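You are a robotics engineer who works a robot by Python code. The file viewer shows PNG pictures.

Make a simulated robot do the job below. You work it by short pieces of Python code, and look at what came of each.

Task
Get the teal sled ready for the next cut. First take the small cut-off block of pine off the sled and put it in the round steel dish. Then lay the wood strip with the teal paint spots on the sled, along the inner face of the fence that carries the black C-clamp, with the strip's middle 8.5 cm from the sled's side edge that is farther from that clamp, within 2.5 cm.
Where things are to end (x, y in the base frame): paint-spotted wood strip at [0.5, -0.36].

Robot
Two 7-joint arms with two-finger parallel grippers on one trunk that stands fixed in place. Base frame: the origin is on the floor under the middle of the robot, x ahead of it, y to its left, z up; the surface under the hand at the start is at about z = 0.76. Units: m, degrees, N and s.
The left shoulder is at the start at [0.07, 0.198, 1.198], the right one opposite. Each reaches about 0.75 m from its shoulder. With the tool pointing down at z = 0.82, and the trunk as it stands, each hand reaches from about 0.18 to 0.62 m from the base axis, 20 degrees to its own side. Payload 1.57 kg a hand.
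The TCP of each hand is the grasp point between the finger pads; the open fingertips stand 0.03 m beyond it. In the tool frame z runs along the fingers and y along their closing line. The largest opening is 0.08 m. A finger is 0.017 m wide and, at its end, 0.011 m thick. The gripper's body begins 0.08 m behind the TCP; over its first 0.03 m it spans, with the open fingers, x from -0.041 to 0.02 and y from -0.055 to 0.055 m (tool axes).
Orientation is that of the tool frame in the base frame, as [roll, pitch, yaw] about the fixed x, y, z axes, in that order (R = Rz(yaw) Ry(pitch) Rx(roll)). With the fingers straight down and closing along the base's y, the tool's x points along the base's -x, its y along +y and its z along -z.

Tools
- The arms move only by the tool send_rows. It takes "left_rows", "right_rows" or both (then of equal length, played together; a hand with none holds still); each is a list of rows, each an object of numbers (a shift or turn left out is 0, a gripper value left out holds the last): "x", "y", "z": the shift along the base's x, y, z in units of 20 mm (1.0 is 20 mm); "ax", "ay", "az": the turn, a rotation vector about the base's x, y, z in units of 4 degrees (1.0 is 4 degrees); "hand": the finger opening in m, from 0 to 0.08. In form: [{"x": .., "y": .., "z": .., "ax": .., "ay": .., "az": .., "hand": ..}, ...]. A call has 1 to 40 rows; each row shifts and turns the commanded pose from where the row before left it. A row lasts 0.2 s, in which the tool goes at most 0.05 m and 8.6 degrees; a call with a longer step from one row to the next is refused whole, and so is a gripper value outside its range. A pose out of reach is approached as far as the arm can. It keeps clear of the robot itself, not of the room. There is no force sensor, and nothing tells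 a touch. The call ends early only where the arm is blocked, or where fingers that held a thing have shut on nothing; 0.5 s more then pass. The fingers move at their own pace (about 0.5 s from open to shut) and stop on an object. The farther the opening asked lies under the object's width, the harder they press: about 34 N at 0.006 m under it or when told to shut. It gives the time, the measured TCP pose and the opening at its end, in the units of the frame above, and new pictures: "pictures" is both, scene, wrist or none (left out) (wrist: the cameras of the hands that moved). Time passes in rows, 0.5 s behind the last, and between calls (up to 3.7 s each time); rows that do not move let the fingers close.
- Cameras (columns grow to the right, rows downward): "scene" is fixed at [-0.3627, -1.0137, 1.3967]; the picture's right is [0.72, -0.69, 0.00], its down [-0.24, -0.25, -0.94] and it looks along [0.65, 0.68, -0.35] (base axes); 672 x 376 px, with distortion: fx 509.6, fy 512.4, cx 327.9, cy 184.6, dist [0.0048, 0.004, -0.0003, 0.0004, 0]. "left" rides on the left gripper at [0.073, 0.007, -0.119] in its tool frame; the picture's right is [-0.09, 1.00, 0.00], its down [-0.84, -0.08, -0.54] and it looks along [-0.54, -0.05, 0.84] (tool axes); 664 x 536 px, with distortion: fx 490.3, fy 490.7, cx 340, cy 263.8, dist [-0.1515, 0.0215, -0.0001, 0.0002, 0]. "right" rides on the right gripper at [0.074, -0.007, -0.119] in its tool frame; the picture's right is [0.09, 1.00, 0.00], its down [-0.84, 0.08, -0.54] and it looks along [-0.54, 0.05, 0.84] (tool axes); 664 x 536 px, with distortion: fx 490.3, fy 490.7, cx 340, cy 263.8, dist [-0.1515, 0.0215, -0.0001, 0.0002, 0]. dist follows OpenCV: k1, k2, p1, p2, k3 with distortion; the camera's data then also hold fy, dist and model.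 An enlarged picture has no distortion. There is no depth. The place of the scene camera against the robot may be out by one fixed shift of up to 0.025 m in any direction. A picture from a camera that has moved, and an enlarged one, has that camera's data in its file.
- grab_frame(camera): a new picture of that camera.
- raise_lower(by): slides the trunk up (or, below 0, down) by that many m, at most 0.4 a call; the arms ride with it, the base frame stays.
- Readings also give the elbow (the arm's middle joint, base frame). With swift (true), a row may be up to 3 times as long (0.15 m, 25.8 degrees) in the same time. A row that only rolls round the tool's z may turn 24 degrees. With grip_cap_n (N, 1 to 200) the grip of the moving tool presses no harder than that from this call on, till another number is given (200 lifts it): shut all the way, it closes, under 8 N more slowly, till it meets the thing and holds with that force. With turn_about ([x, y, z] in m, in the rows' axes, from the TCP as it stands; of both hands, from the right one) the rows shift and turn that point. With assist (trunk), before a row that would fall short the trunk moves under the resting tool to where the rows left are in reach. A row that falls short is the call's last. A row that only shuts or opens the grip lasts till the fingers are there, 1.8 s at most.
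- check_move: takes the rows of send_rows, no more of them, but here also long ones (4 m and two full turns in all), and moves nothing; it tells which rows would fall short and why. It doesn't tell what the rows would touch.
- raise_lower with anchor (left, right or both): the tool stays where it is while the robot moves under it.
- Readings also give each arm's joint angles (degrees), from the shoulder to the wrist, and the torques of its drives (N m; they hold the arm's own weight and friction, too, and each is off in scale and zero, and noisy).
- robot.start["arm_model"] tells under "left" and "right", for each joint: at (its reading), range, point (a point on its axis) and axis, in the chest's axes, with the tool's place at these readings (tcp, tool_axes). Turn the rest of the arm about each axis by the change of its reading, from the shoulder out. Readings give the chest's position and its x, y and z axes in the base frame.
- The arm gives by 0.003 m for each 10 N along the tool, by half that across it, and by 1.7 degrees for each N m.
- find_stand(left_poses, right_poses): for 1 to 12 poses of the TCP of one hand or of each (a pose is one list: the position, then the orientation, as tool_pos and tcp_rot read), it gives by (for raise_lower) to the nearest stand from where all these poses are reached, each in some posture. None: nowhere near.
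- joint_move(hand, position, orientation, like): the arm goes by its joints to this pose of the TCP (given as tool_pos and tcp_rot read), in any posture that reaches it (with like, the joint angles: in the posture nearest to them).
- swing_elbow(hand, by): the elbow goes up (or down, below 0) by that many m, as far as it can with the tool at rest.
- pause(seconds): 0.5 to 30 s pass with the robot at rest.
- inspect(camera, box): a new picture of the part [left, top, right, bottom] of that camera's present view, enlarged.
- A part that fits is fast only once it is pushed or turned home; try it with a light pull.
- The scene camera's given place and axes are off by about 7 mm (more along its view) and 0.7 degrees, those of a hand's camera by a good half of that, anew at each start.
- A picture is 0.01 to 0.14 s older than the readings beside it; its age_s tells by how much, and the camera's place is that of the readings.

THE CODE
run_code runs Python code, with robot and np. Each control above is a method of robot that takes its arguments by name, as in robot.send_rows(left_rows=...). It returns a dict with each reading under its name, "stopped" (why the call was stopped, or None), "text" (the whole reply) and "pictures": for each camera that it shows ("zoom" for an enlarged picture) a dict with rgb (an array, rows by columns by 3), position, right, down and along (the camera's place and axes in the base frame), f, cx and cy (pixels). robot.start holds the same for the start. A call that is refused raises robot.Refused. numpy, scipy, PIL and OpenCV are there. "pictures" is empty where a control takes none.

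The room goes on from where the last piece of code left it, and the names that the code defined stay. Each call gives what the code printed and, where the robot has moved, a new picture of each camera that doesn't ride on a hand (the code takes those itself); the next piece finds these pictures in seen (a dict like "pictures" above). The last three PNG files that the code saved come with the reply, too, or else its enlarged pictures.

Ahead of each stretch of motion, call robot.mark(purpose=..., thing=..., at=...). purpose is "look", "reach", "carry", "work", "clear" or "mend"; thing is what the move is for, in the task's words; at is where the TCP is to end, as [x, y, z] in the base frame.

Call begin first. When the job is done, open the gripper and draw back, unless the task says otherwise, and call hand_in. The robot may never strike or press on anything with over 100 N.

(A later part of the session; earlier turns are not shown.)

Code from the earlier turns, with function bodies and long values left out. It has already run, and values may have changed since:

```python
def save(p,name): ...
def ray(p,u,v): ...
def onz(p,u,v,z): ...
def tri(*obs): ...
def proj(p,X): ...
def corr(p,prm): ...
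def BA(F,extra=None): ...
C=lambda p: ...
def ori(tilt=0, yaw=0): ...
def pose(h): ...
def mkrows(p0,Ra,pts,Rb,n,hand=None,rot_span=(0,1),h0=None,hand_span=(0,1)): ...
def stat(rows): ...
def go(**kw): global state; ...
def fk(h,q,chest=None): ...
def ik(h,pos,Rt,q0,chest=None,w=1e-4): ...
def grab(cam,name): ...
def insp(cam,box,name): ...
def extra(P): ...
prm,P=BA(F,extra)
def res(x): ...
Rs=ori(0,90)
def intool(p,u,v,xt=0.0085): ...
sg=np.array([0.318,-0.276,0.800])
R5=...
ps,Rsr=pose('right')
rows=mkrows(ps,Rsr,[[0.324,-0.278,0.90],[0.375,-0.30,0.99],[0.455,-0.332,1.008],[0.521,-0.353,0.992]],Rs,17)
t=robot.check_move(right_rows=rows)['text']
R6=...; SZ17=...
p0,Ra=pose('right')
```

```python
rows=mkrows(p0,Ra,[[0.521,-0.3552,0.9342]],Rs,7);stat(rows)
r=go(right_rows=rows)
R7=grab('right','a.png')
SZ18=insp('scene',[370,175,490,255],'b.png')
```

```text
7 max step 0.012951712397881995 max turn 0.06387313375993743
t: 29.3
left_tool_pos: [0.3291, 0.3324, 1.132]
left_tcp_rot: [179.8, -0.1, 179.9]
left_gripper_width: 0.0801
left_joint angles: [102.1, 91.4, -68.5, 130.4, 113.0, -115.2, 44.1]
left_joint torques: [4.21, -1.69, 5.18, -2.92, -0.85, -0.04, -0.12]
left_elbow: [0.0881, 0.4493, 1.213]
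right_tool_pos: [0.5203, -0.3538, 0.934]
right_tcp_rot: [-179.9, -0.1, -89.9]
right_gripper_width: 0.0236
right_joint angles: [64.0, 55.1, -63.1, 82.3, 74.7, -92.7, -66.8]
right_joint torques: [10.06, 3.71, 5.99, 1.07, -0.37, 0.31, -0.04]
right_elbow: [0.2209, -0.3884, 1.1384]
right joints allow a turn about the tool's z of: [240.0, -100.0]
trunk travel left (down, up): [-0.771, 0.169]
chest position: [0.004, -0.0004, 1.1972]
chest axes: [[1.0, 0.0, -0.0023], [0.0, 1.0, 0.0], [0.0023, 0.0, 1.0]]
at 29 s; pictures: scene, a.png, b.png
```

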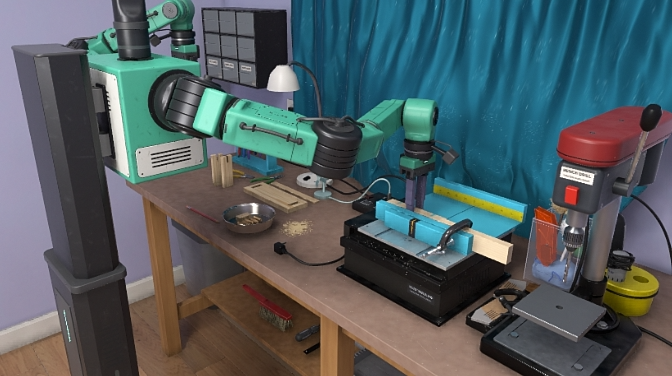

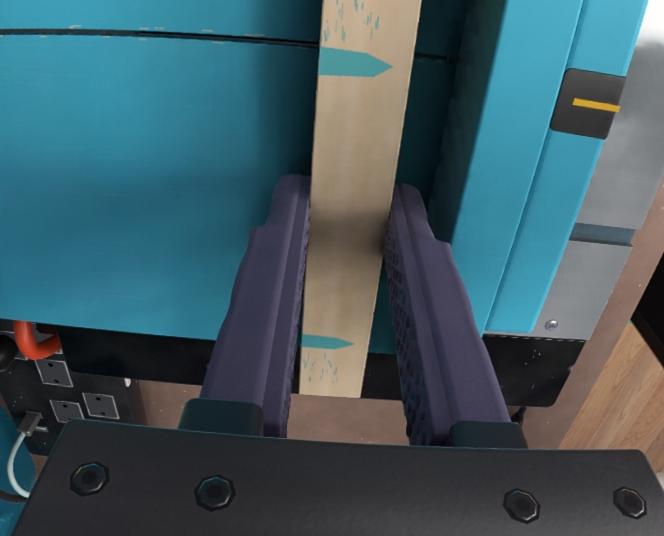

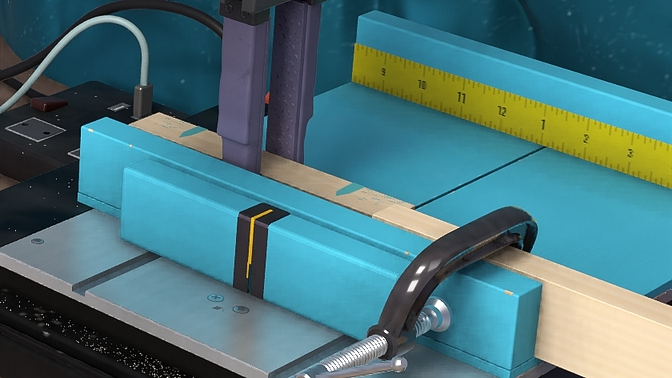

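```python
for uv in [(505,2),(452,238)]: print(uv,onz(C(R7),*uv,0.931))
print([onz(C(R7),*uv,0.9218) for uv in [(300,394),(360,398),(322,2),(420,2)]])
p0,Ra=pose('right')
rows=mkrows(p0,Ra,[p0+[0,0,0.022],[0.531,-0.355,0.970],[0.556,-0.356,0.970],[0.566,-0.357,0.955],[0.566,-0.357,0.931]],Rs,13);stat(rows)
t=robot.check_move(right_rows=rows)['text'];print(t)
if 'every row' in t:
    robot.mark(purpose='clear',thing='wood strip with the teal paint spots',at=p0.tolist())
    state=robot.send_rows(right_rows=[{'hand':0.031}]);print(state['right_gripper_width'])
    robot.mark(purpose='reach',thing='far side of the wood strip, to slide it to the fence',at=[0.566,-0.357,0.931])
    r=go(right_rows=rows)
    R8=grab('right','a.png')
    SZ19=insp('scene',[370,175,490,255],'b.png')
```

```text
(505, 2) [ 0.4891 -0.4224  0.931 ]
(452, 238) [ 0.4892 -0.3587  0.931 ]
[array([ 0.5304, -0.2784,  0.9218]), array([ 0.5067, -0.2784,  0.9218]), array([ 0.5315, -0.4169,  0.9218]), array([ 0.5075, -0.4193,  0.9218])]
13 max step 0.014096363147977548 max turn 0.019951581700791865
every row is in reach
0.0314
t: 33.3
left_tool_pos: [0.3295, 0.332, 1.1323]
left_tcp_rot: [179.9, -0.1, 179.9]
left_gripper_width: 0.0801
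left_joint angles: [102.1, 91.5, -68.5, 130.4, 113.0, -115.2, 44.1]
left_joint torques: [4.37, -1.23, 5.12, -2.57, -0.81, -0.02, -0.11]
left_elbow: [0.0881, 0.4493, 1.213]
right_tool_pos: [0.5692, -0.3585, 0.931]
right_tcp_rot: [180.0, 0.0, -89.9]
right_gripper_width: 0.0314
right_joint angles: [70.6, 40.3, -64.6, 56.9, 71.0, -92.2, -77.1]
right_joint torques: [12.39, 2.94, 4.45, 2.04, -0.59, 0.23, 0.02]
right_elbow: [0.2701, -0.341, 1.1434]
right joints allow a turn about the tool's z of: [260.0, -90.0]
trunk travel left (down, up): [-0.771, 0.169]
chest position: [0.0043, -0.0002, 1.1971]
chest axes: [[1.0, 0.0, -0.0025], [0.0, 1.0, -0.0002], [0.0025, 0.0002, 1.0]]
at 33 s; pictures: scene, a.png, b.png
```

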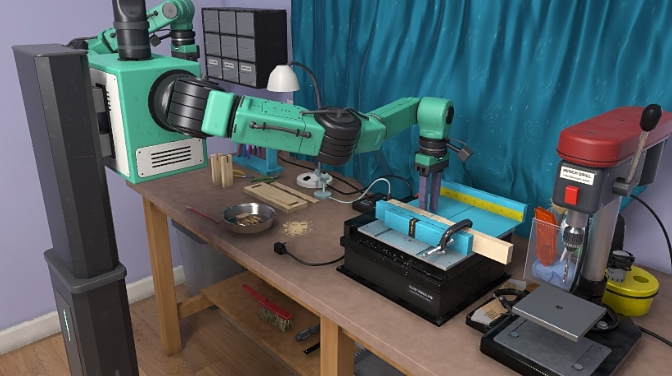

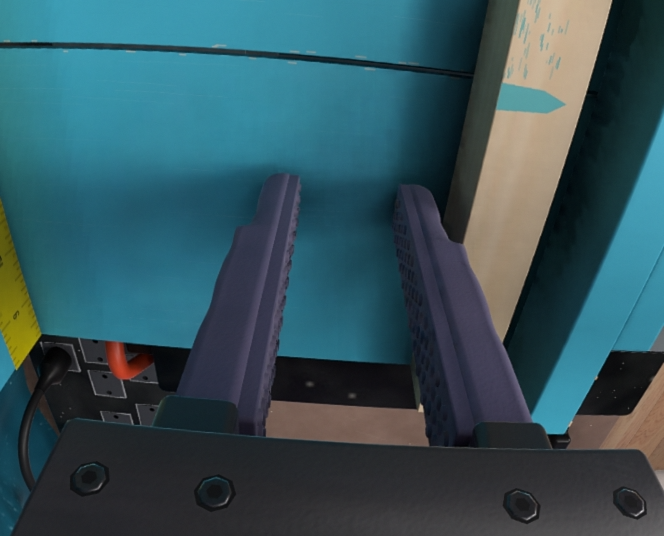

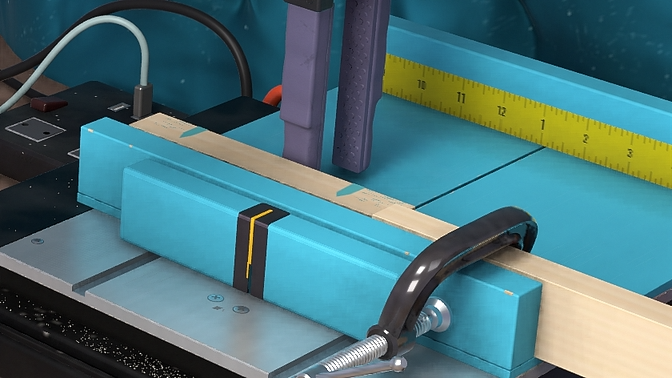

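```python
print('strip far',[onz(C(R8),*uv,0.9218) for uv in [(520,2),(464,240)]],'near',[onz(C(R8),*uv,0.9218) for uv in [(611,2),(504,342)]],'fence',[onz(C(R8),*uv,0.931) for uv in [(662,108),(532,414)]])
robot.mark(purpose='work',thing='wood strip with the teal paint spots, slid against the fence',at=[0.540,-0.358,0.931])
steps=[.003,.005,.005,.005,.004,.003,.002]
r=go(right_rows=[{'x':-s/0.02} for s in steps])
R9=grab('right','a.png')
SZ20=insp('scene',[370,175,490,255],'b.png')
RZ8=insp('right',[420,0,664,200],'c.png')
```

```text
strip far [array([ 0.5321, -0.425 ,  0.9218]), array([ 0.5319, -0.3568,  0.9218])] near [array([ 0.5085, -0.429 ,  0.9218]), array([ 0.5072, -0.3164,  0.9218])] fence [array([ 0.4906, -0.4066,  0.931 ]), array([ 0.4898, -0.2885,  0.931 ])]
t: 34.9
left_tool_pos: [0.3292, 0.3319, 1.1324]
left_tcp_rot: [179.8, -0.2, 179.9]
left_gripper_width: 0.0801
left_joint angles: [102.0, 91.5, -68.5, 130.5, 113.0, -115.1, 44.0]
left_joint torques: [4.2, -1.26, 4.99, -2.54, -0.78, -0.07, -0.14]
left_elbow: [0.0887, 0.4503, 1.2132]
right_tool_pos: [0.541, -0.357, 0.9305]
right_tcp_rot: [-179.9, 0.0, -89.9]
right_gripper_width: 0.0315
right_joint angles: [67.0, 49.7, -64.7, 72.7, 73.8, -92.2, -70.7]
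right_joint torques: [10.77, 3.38, 5.19, 1.48, -0.23, -0.13, 0.02]
right_elbow: [0.2428, -0.3705, 1.1381]
right joints allow a turn about the tool's z of: [250.0, -100.0]
trunk travel left (down, up): [-0.771, 0.169]
chest position: [0.0043, -0.0007, 1.1982]
chest axes: [[1.0, 0.0, -0.0028], [0.0, 1.0, 0.0001], [0.0028, -0.0001, 1.0]]
at 35 s; pictures: scene, a.png, b.png, c.png
```

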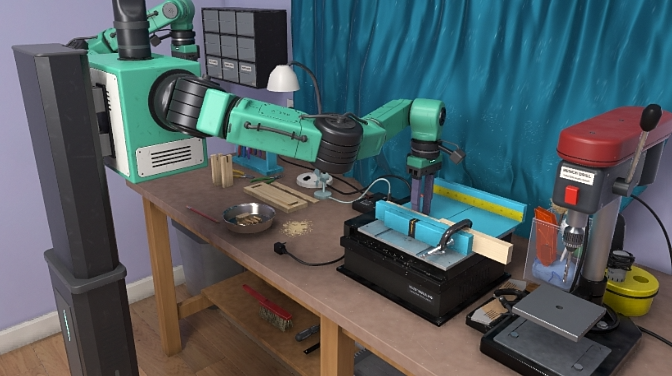

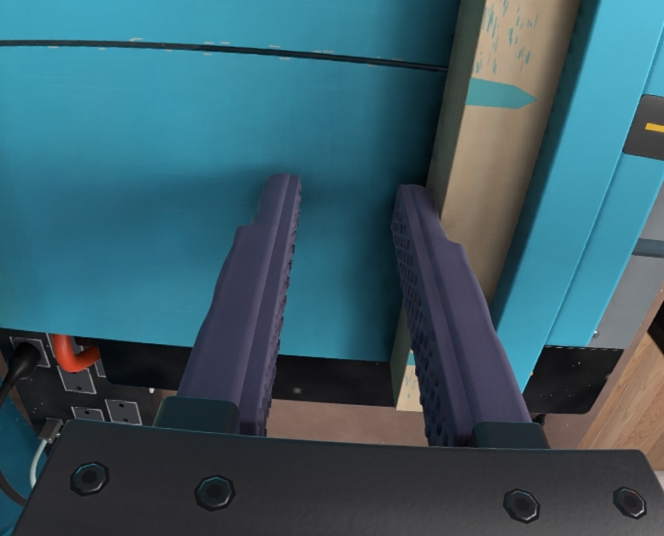

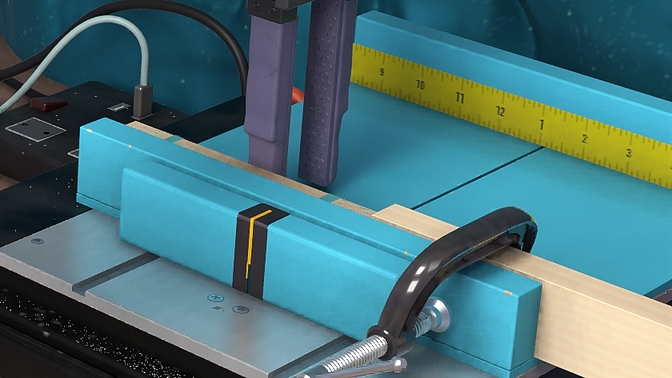

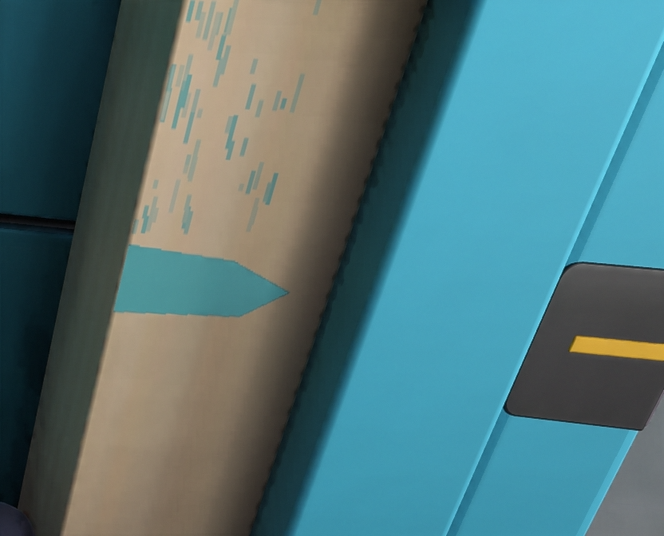

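```python
p0,Ra=pose('right')
end=[0.49,-0.40,1.085]
rows=mkrows(p0,Ra,[p0+[0.007,0,0.012],p0+[0.008,-0.004,0.06],end],Rs,11,hand=0.08,hand_span=(0.6,1));stat(rows)
t=robot.check_move(right_rows=rows)['text'];print(t)
if 'every row' in t:
    robot.mark(purpose='clear',thing='wood strip with the teal paint spots',at=end)
    r=go(right_rows=rows)
    R10=grab('right','a.png')
    RZ9=insp('right',[160,0,540,320],'b.png')
    SZ21=insp('scene',[200,150,540,340],'c.png')
```

```text
11 max step 0.024751022658697094 max turn 0.019231603196468883
every row is in reach
t: 37.5
left_tool_pos: [0.329, 0.3319, 1.1325]
left_tcp_rot: [179.8, -0.1, 179.9]
left_gripper_width: 0.0801
left_joint angles: [102.1, 91.4, -68.5, 130.3, 113.0, -115.2, 44.1]
left_joint torques: [4.24, -1.43, 4.82, -2.9, -0.8, -0.04, -0.16]
left_elbow: [0.0888, 0.4467, 1.2123]
right_tool_pos: [0.4891, -0.3997, 1.0868]
right_tcp_rot: [179.9, 0.0, -90.0]
right_gripper_width: 0.0795
right_joint angles: [83.3, 62.7, -61.7, 84.3, 84.3, -111.8, -70.4]
right_joint torques: [10.49, 1.71, 6.03, 0.96, -0.47, 0.16, 0.01]
right_elbow: [0.2082, -0.4097, 1.1955]
right joints allow a turn about the tool's z of: [240.0, -100.0]
trunk travel left (down, up): [-0.771, 0.169]
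chest position: [0.0032, -0.0003, 1.1968]
chest axes: [[1.0, 0.0, -0.0023], [0.0, 1.0, 0.0001], [0.0023, -0.0001, 1.0]]
at 37 s; pictures: scene, a.png, b.png, c.png
```

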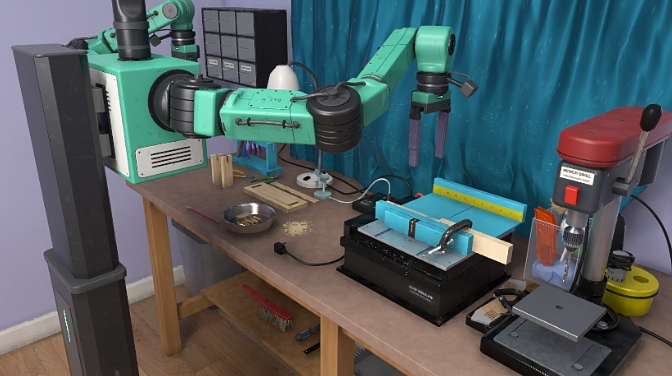

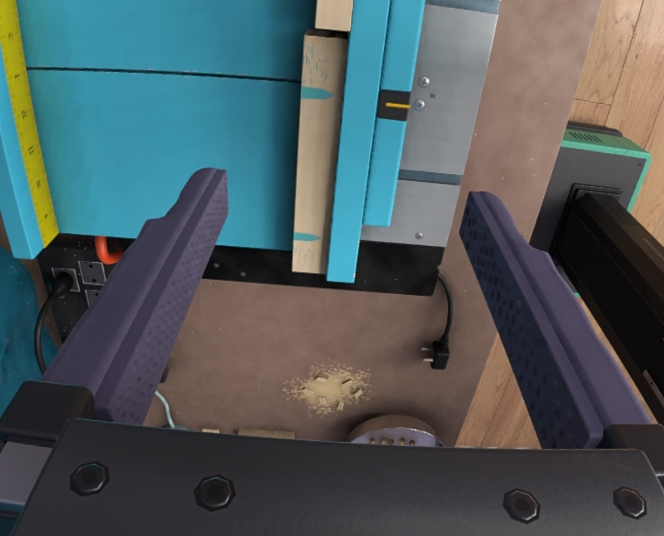

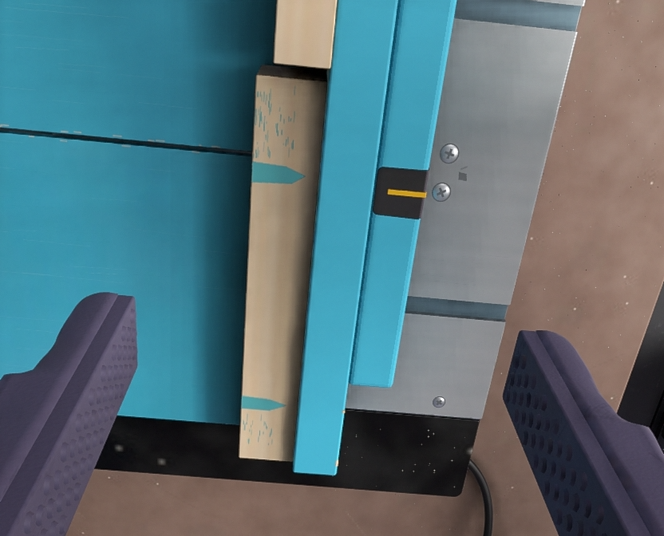

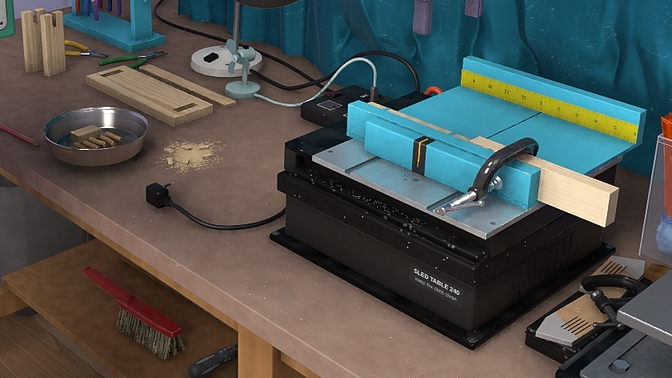

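```python
cs=np.array([onz(C(RZ9),*uv,0.9218) for uv in [(257,75),(325,81),(239,458),(293,461)]]);print(cs,cs.mean(0))
e=[onz(C(RZ9),*uv,0.895) for uv in [(125,416),(238,424)]];print(e)
print('fence',[onz(C(RZ9),*uv,0.931) for uv in [(331,72),(293,472)]])
print('middle from edge',e[1][1]-cs.mean(0)[1])
```

```text
[[ 0.5126 -0.4332  0.9218]
 [ 0.4896 -0.4335  0.9218]
 [ 0.513  -0.2768  0.9218]
 [ 0.4888 -0.2774  0.9218]] [ 0.501  -0.3552  0.9218]
[array([ 0.5691, -0.2776,  0.895 ]), array([ 0.5157, -0.278 ,  0.895 ])]
fence [array([ 0.4882, -0.4375,  0.931 ]), array([ 0.4886, -0.2778,  0.931 ])]
middle from edge 0.07723565740527522
at 37 s; pictures: none, as the robot has not moved
```

Request:
hand_in()

```text
Handed in.
```

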